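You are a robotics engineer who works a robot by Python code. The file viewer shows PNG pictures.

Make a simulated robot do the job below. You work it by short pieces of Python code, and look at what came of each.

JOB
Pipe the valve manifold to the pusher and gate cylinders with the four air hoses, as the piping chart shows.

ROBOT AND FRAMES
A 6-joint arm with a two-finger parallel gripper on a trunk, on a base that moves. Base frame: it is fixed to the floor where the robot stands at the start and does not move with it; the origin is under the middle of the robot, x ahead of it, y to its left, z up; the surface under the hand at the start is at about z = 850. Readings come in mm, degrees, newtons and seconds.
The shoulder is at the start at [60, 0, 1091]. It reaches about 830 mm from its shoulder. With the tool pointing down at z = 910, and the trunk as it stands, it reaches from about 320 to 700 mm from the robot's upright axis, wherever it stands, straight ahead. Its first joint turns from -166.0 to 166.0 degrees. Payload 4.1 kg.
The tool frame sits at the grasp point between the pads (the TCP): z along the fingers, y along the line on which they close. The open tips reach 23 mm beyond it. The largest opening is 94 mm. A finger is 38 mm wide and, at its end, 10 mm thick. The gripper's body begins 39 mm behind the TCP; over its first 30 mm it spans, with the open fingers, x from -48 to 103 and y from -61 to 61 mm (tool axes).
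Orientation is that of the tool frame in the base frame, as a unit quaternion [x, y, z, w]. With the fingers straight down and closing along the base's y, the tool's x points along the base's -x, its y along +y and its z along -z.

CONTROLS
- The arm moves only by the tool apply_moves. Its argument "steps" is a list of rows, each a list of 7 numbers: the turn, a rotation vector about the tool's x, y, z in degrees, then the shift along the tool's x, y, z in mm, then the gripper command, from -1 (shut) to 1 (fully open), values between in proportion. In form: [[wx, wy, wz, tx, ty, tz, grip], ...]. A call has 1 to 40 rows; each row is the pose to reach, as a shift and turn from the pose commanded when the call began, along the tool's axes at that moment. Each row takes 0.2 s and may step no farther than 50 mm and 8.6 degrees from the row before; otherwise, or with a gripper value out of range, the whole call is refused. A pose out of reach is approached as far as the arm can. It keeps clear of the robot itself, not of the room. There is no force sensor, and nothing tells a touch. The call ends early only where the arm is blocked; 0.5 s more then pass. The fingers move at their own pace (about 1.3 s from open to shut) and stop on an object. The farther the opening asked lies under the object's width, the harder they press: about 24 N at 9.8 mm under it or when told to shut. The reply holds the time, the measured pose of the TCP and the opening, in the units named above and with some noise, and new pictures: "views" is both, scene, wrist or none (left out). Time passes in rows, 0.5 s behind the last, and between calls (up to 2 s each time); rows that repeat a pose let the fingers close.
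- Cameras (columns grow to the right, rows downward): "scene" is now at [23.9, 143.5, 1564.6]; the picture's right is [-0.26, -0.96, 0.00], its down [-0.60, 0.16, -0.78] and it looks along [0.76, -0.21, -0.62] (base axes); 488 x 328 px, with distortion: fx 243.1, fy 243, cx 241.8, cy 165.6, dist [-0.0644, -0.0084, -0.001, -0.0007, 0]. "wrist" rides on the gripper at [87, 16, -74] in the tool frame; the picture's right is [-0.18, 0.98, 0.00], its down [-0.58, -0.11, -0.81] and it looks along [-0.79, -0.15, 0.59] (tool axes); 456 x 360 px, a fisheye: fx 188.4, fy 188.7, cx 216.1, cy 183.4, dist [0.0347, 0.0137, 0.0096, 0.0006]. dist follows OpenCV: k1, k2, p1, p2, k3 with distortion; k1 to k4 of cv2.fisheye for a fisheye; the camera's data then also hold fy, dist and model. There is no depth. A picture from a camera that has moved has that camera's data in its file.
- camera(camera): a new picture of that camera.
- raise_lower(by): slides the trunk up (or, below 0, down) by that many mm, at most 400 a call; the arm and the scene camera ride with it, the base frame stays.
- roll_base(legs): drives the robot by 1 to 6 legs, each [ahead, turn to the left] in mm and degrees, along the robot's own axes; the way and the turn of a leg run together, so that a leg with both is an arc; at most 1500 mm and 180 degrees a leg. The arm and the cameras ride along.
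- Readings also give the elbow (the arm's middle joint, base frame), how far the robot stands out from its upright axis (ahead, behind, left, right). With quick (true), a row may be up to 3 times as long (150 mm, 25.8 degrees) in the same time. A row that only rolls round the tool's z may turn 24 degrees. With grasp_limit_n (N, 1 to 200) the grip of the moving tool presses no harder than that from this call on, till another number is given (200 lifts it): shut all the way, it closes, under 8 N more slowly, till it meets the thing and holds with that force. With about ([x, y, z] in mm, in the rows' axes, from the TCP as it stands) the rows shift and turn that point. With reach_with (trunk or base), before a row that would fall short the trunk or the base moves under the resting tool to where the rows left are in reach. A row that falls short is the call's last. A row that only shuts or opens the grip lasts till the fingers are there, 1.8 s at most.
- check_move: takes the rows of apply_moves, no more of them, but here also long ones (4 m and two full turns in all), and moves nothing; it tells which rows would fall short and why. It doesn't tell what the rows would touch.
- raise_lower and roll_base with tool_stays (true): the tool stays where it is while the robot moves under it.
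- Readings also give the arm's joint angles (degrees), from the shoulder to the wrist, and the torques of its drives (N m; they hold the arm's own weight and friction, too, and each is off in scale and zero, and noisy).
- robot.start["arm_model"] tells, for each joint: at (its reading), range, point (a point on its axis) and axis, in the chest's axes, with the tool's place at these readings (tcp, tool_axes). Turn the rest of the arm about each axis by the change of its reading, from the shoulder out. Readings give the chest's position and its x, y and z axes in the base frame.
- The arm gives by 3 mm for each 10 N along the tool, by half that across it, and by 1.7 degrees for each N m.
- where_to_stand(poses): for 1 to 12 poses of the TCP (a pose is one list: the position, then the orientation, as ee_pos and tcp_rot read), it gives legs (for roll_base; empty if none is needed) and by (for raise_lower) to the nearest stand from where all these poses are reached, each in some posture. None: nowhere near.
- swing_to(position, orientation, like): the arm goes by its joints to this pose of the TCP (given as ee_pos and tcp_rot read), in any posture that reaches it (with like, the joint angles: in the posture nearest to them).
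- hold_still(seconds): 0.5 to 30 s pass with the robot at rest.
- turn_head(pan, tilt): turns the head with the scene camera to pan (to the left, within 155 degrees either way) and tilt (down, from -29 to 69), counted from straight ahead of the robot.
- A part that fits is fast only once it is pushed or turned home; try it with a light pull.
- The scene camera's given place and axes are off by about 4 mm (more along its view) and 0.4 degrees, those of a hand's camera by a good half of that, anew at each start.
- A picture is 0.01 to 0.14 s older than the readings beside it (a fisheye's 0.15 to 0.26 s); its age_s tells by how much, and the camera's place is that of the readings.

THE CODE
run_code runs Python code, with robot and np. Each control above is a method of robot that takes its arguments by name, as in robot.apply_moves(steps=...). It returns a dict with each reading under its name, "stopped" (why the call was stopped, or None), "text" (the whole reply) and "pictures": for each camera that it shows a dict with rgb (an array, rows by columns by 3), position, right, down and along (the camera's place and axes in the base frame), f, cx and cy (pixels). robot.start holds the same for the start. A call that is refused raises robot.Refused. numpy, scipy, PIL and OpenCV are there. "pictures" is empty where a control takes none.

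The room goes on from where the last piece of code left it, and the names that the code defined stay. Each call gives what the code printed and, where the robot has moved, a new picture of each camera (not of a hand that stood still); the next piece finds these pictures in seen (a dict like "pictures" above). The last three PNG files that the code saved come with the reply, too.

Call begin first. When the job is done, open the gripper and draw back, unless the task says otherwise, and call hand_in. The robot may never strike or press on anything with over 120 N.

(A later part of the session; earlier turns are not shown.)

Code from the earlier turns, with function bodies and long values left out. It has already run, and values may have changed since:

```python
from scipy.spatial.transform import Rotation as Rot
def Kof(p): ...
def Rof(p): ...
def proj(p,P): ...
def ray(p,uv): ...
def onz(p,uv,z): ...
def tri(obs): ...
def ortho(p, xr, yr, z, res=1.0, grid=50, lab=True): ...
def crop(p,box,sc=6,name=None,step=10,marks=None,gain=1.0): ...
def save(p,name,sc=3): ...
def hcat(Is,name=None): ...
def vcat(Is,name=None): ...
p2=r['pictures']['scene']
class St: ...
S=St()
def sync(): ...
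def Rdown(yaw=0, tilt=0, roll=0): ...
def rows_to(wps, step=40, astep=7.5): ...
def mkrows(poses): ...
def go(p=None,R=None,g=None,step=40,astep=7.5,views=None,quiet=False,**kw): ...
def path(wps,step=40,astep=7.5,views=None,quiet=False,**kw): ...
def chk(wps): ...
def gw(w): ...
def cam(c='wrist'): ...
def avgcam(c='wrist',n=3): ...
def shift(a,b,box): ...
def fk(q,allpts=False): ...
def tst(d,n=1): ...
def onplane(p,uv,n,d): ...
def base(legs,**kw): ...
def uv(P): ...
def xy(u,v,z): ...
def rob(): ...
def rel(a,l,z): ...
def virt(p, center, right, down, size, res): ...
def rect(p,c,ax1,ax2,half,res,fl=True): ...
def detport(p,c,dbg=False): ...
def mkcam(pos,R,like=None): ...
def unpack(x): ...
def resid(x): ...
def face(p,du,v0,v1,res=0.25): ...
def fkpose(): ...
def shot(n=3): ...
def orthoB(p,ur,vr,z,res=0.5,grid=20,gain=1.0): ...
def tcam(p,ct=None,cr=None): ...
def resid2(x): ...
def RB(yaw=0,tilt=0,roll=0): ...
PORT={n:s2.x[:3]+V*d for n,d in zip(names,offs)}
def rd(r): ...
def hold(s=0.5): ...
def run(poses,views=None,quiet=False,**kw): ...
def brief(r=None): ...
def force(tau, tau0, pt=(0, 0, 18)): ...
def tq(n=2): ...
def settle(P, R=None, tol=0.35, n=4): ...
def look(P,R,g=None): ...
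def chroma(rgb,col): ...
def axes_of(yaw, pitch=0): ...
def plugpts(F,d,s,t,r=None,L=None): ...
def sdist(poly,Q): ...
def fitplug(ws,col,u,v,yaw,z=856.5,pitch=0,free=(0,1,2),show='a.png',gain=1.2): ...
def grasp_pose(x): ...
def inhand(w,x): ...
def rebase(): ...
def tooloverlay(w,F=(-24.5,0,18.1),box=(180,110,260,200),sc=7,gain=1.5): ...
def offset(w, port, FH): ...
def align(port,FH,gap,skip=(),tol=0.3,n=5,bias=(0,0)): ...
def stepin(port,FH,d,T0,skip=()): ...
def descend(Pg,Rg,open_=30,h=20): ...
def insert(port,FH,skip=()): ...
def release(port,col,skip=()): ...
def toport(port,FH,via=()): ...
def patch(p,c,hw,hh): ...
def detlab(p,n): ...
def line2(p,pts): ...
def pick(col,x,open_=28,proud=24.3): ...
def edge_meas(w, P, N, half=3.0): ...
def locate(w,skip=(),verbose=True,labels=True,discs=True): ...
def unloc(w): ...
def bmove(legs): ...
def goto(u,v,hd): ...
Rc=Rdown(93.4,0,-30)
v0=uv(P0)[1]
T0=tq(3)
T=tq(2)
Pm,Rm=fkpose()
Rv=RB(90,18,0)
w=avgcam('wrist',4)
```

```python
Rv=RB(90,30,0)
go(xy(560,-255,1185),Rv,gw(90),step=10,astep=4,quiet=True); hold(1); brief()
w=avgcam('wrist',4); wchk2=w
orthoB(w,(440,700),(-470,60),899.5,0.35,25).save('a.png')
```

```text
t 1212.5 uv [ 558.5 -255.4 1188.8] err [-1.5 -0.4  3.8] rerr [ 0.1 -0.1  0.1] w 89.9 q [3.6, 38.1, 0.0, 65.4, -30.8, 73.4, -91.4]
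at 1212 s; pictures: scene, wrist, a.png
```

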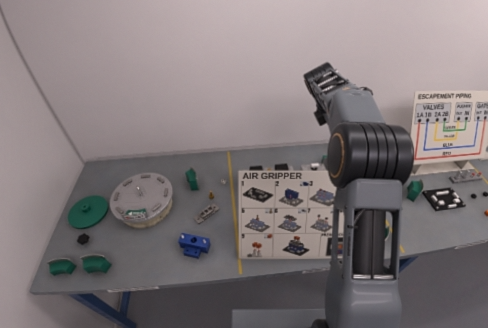

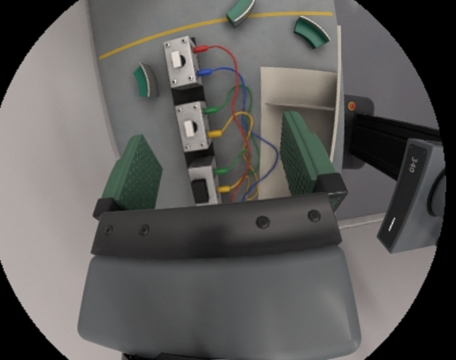

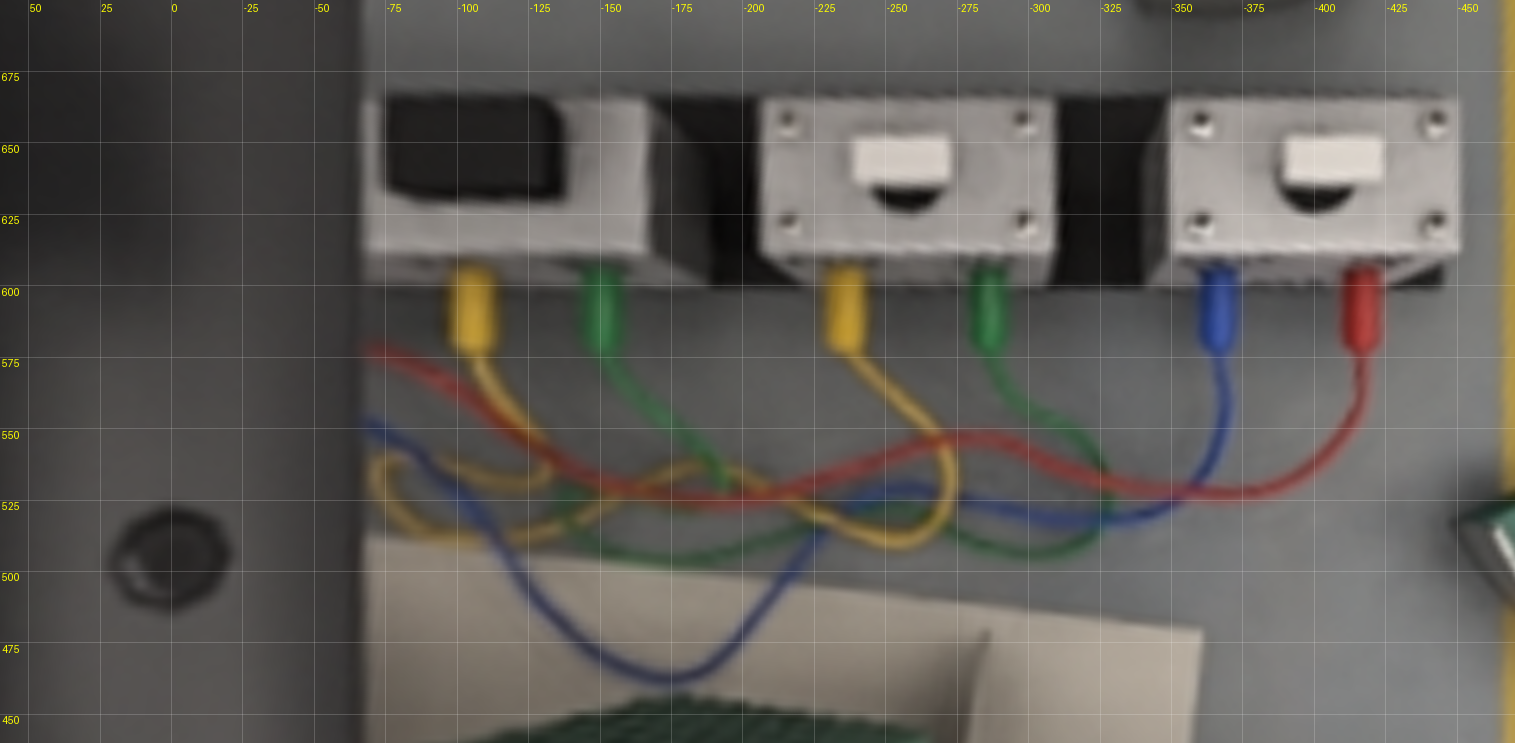

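```python
Rv=RB(90,0,0)
go(xy(520,-200,1240),Rv,1,step=15,astep=5,quiet=True)
go(xy(330,-230,1250),Rv,1,step=25,quiet=True); hold(); brief()
pf=avgcam('scene',4)
crop(pf,(405,80,488,180),9,'c.png')
r=bmove([[-250,0]]); brief()
pf2=avgcam('scene',4)
A=orthoB(p2,(250,900),(-900,750),850,1.1,100); B=orthoB(pf2,(250,900),(-900,750),850,1.1,100)
vcat([A,B]).save('a.png') if True else None
save(pf2,'b.png',2)
```

```text
t 1216.9 uv [ 329.6 -231.5 1254.3] err [-0.4 -1.5  4.3] rerr [-0.1  0.2 -0. ] w 93.8 q [20.0, -2.7, 0.0, 106.4, -0.2, 76.3, -116.0] 
robot [-298.3  -40.4    0. ] 4.0 None
t 1218.8 uv [  79.7 -205.6 1253.9] err [-0.  0.  0.] rerr [0.  0.1 0. ] w 93.8 q [20.0, -2.7, 0.0, 106.5, -0.2, 76.2, -116.0]
at 1219 s; pictures: scene, wrist, c.png, a.png, b.png
```

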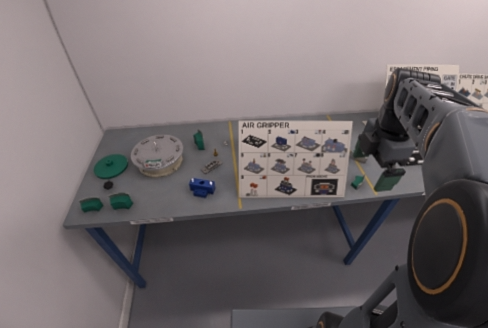

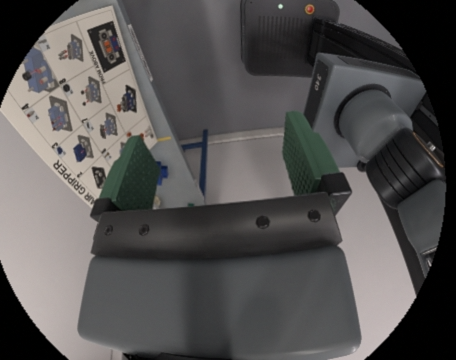

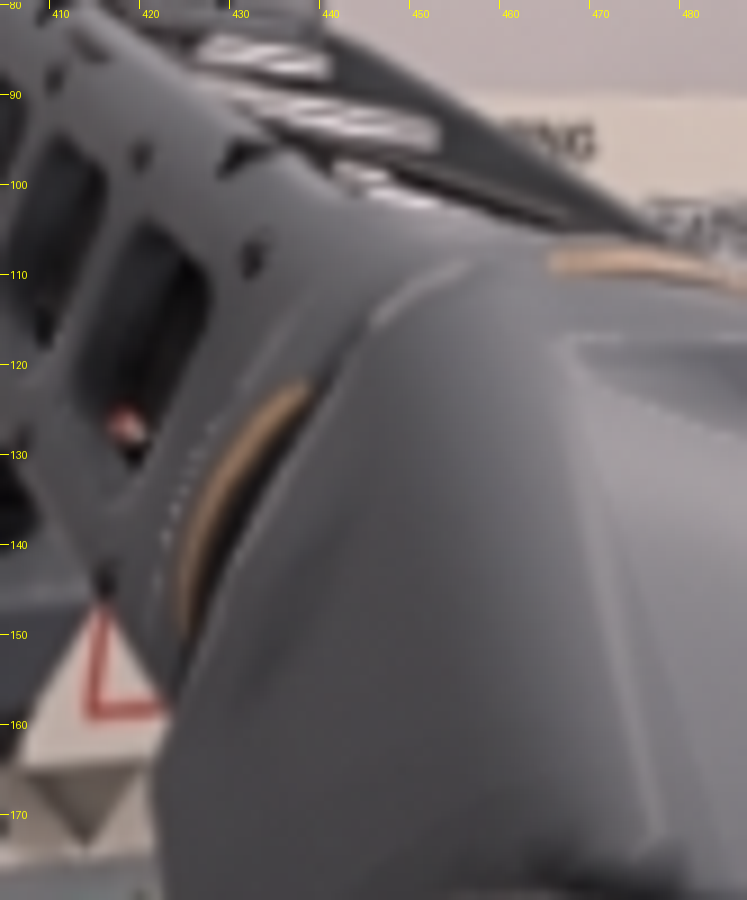

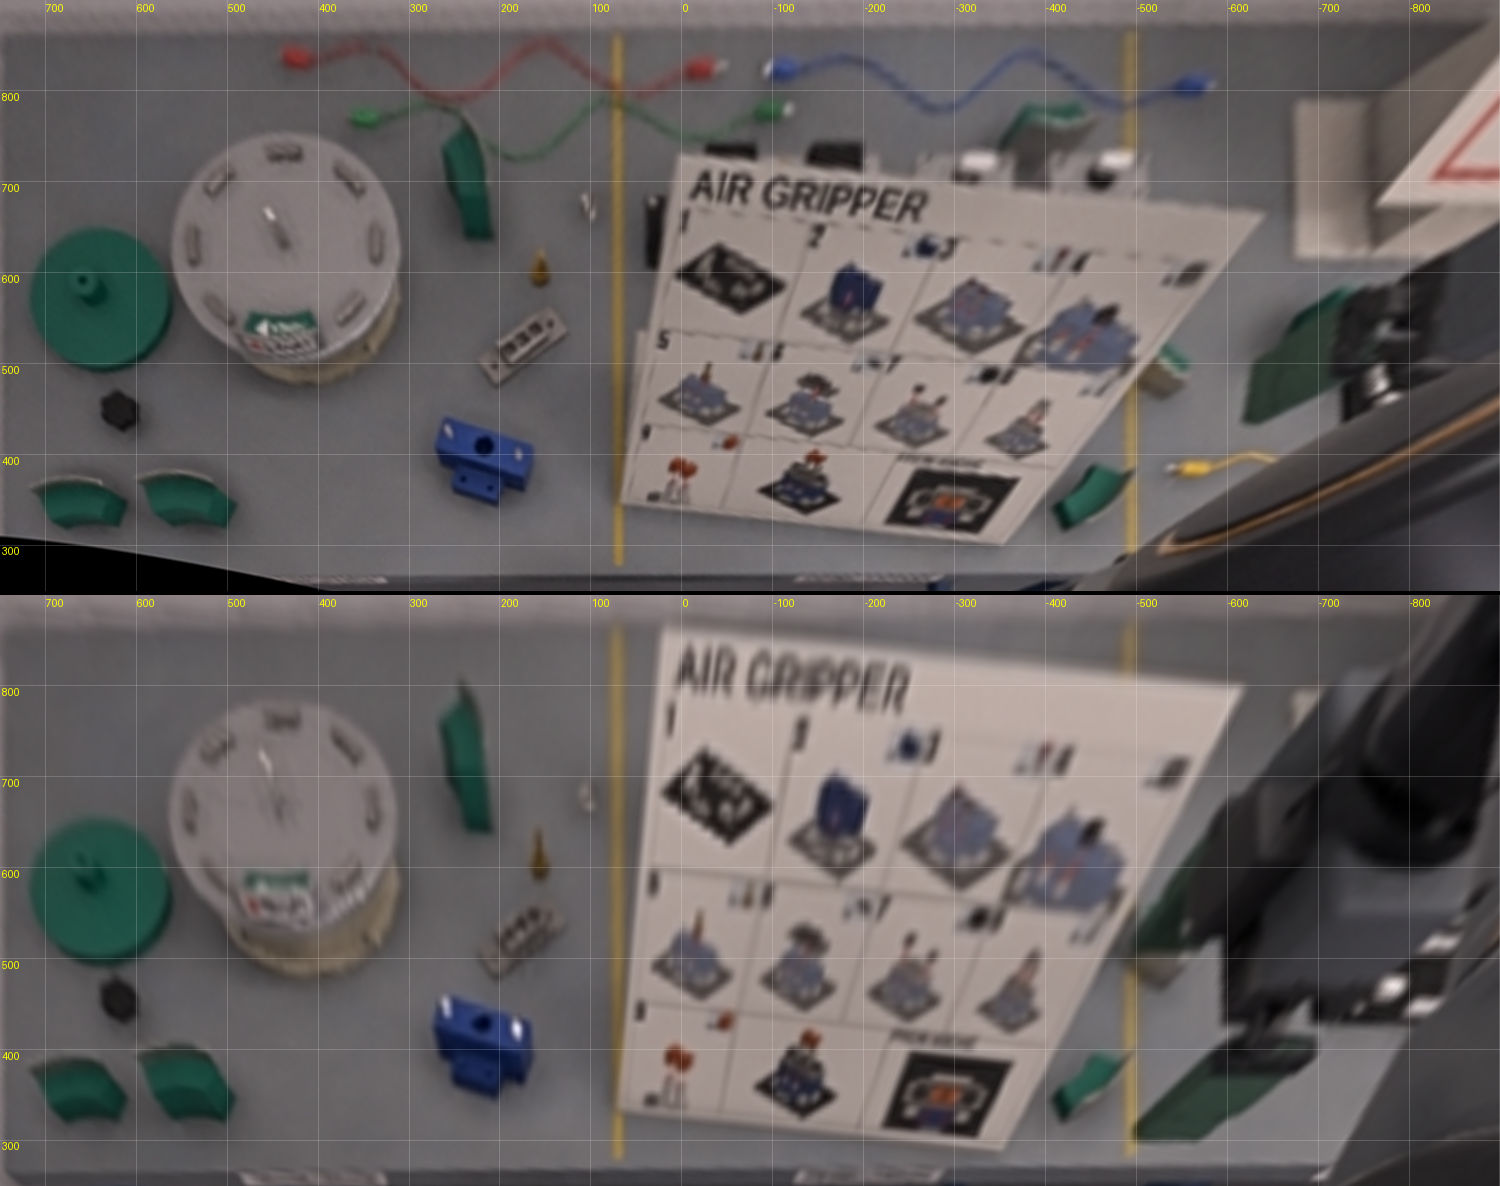

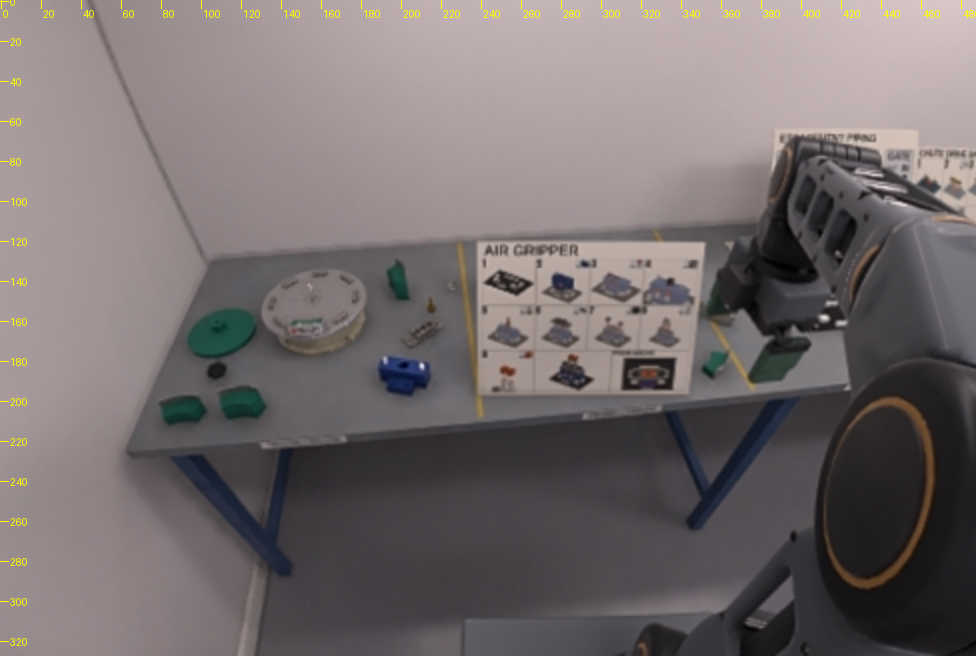

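```python
o,h=rob()
Rl=Rot.from_euler('z',45,degrees=True)*S.cR
go(rel(380,60,1250),Rot.from_euler('z',25,degrees=True)*S.cR,1,step=25,quiet=True)
go(rel(330,190,1250),Rl,1,step=25,quiet=True)
rd(robot.turn_head(pan=-35,tilt=35)); sync(); hold(); brief()
pf3=avgcam('scene',4)
save(pf3,'b.png',3)
```

```text
t 1224.3 uv [  49.2  113.3 1250.6] err [-0.4  0.6  0.1] rerr [-0.1 -0.  -0. ] w 93.8 q [-35.4, -7.2, 0.0, 111.7, -0.3, 75.6, -105.5]
at 1224 s; pictures: scene, wrist, b.png
```

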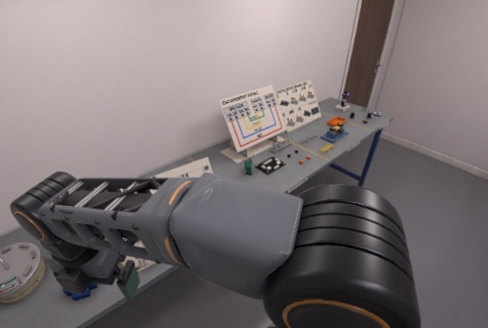

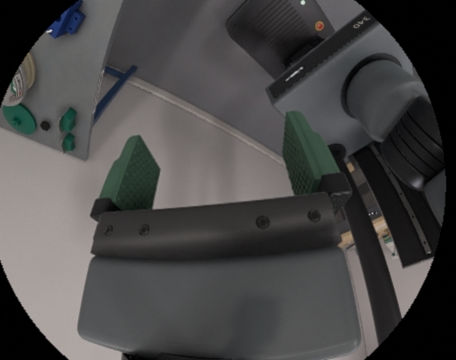

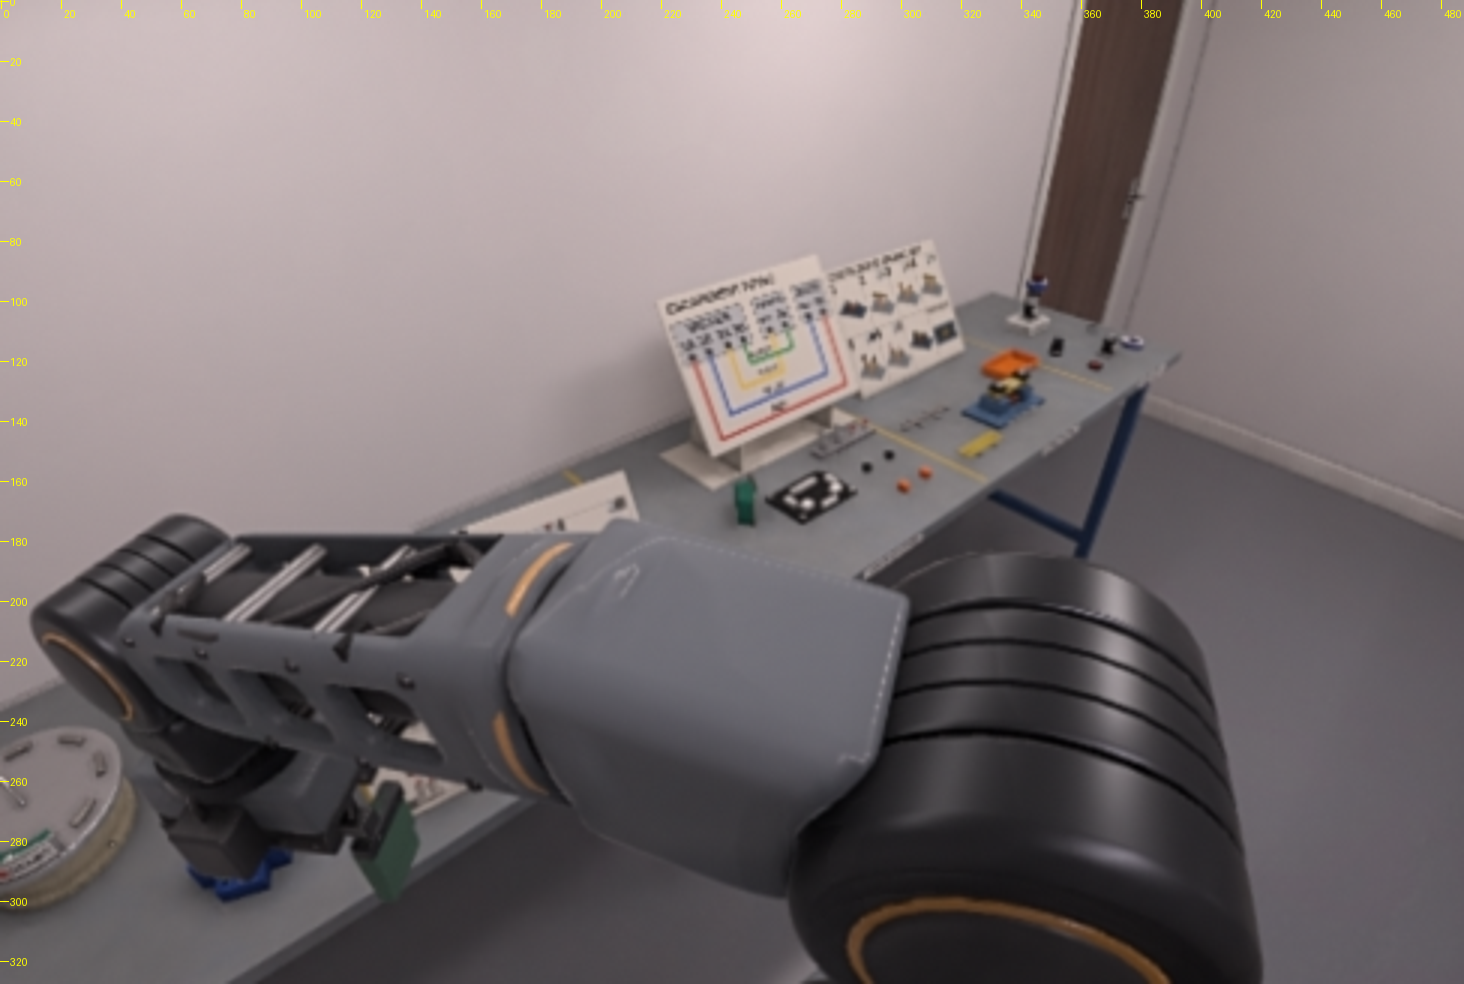

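Request:
hand_in()

```text
Handed in.
```

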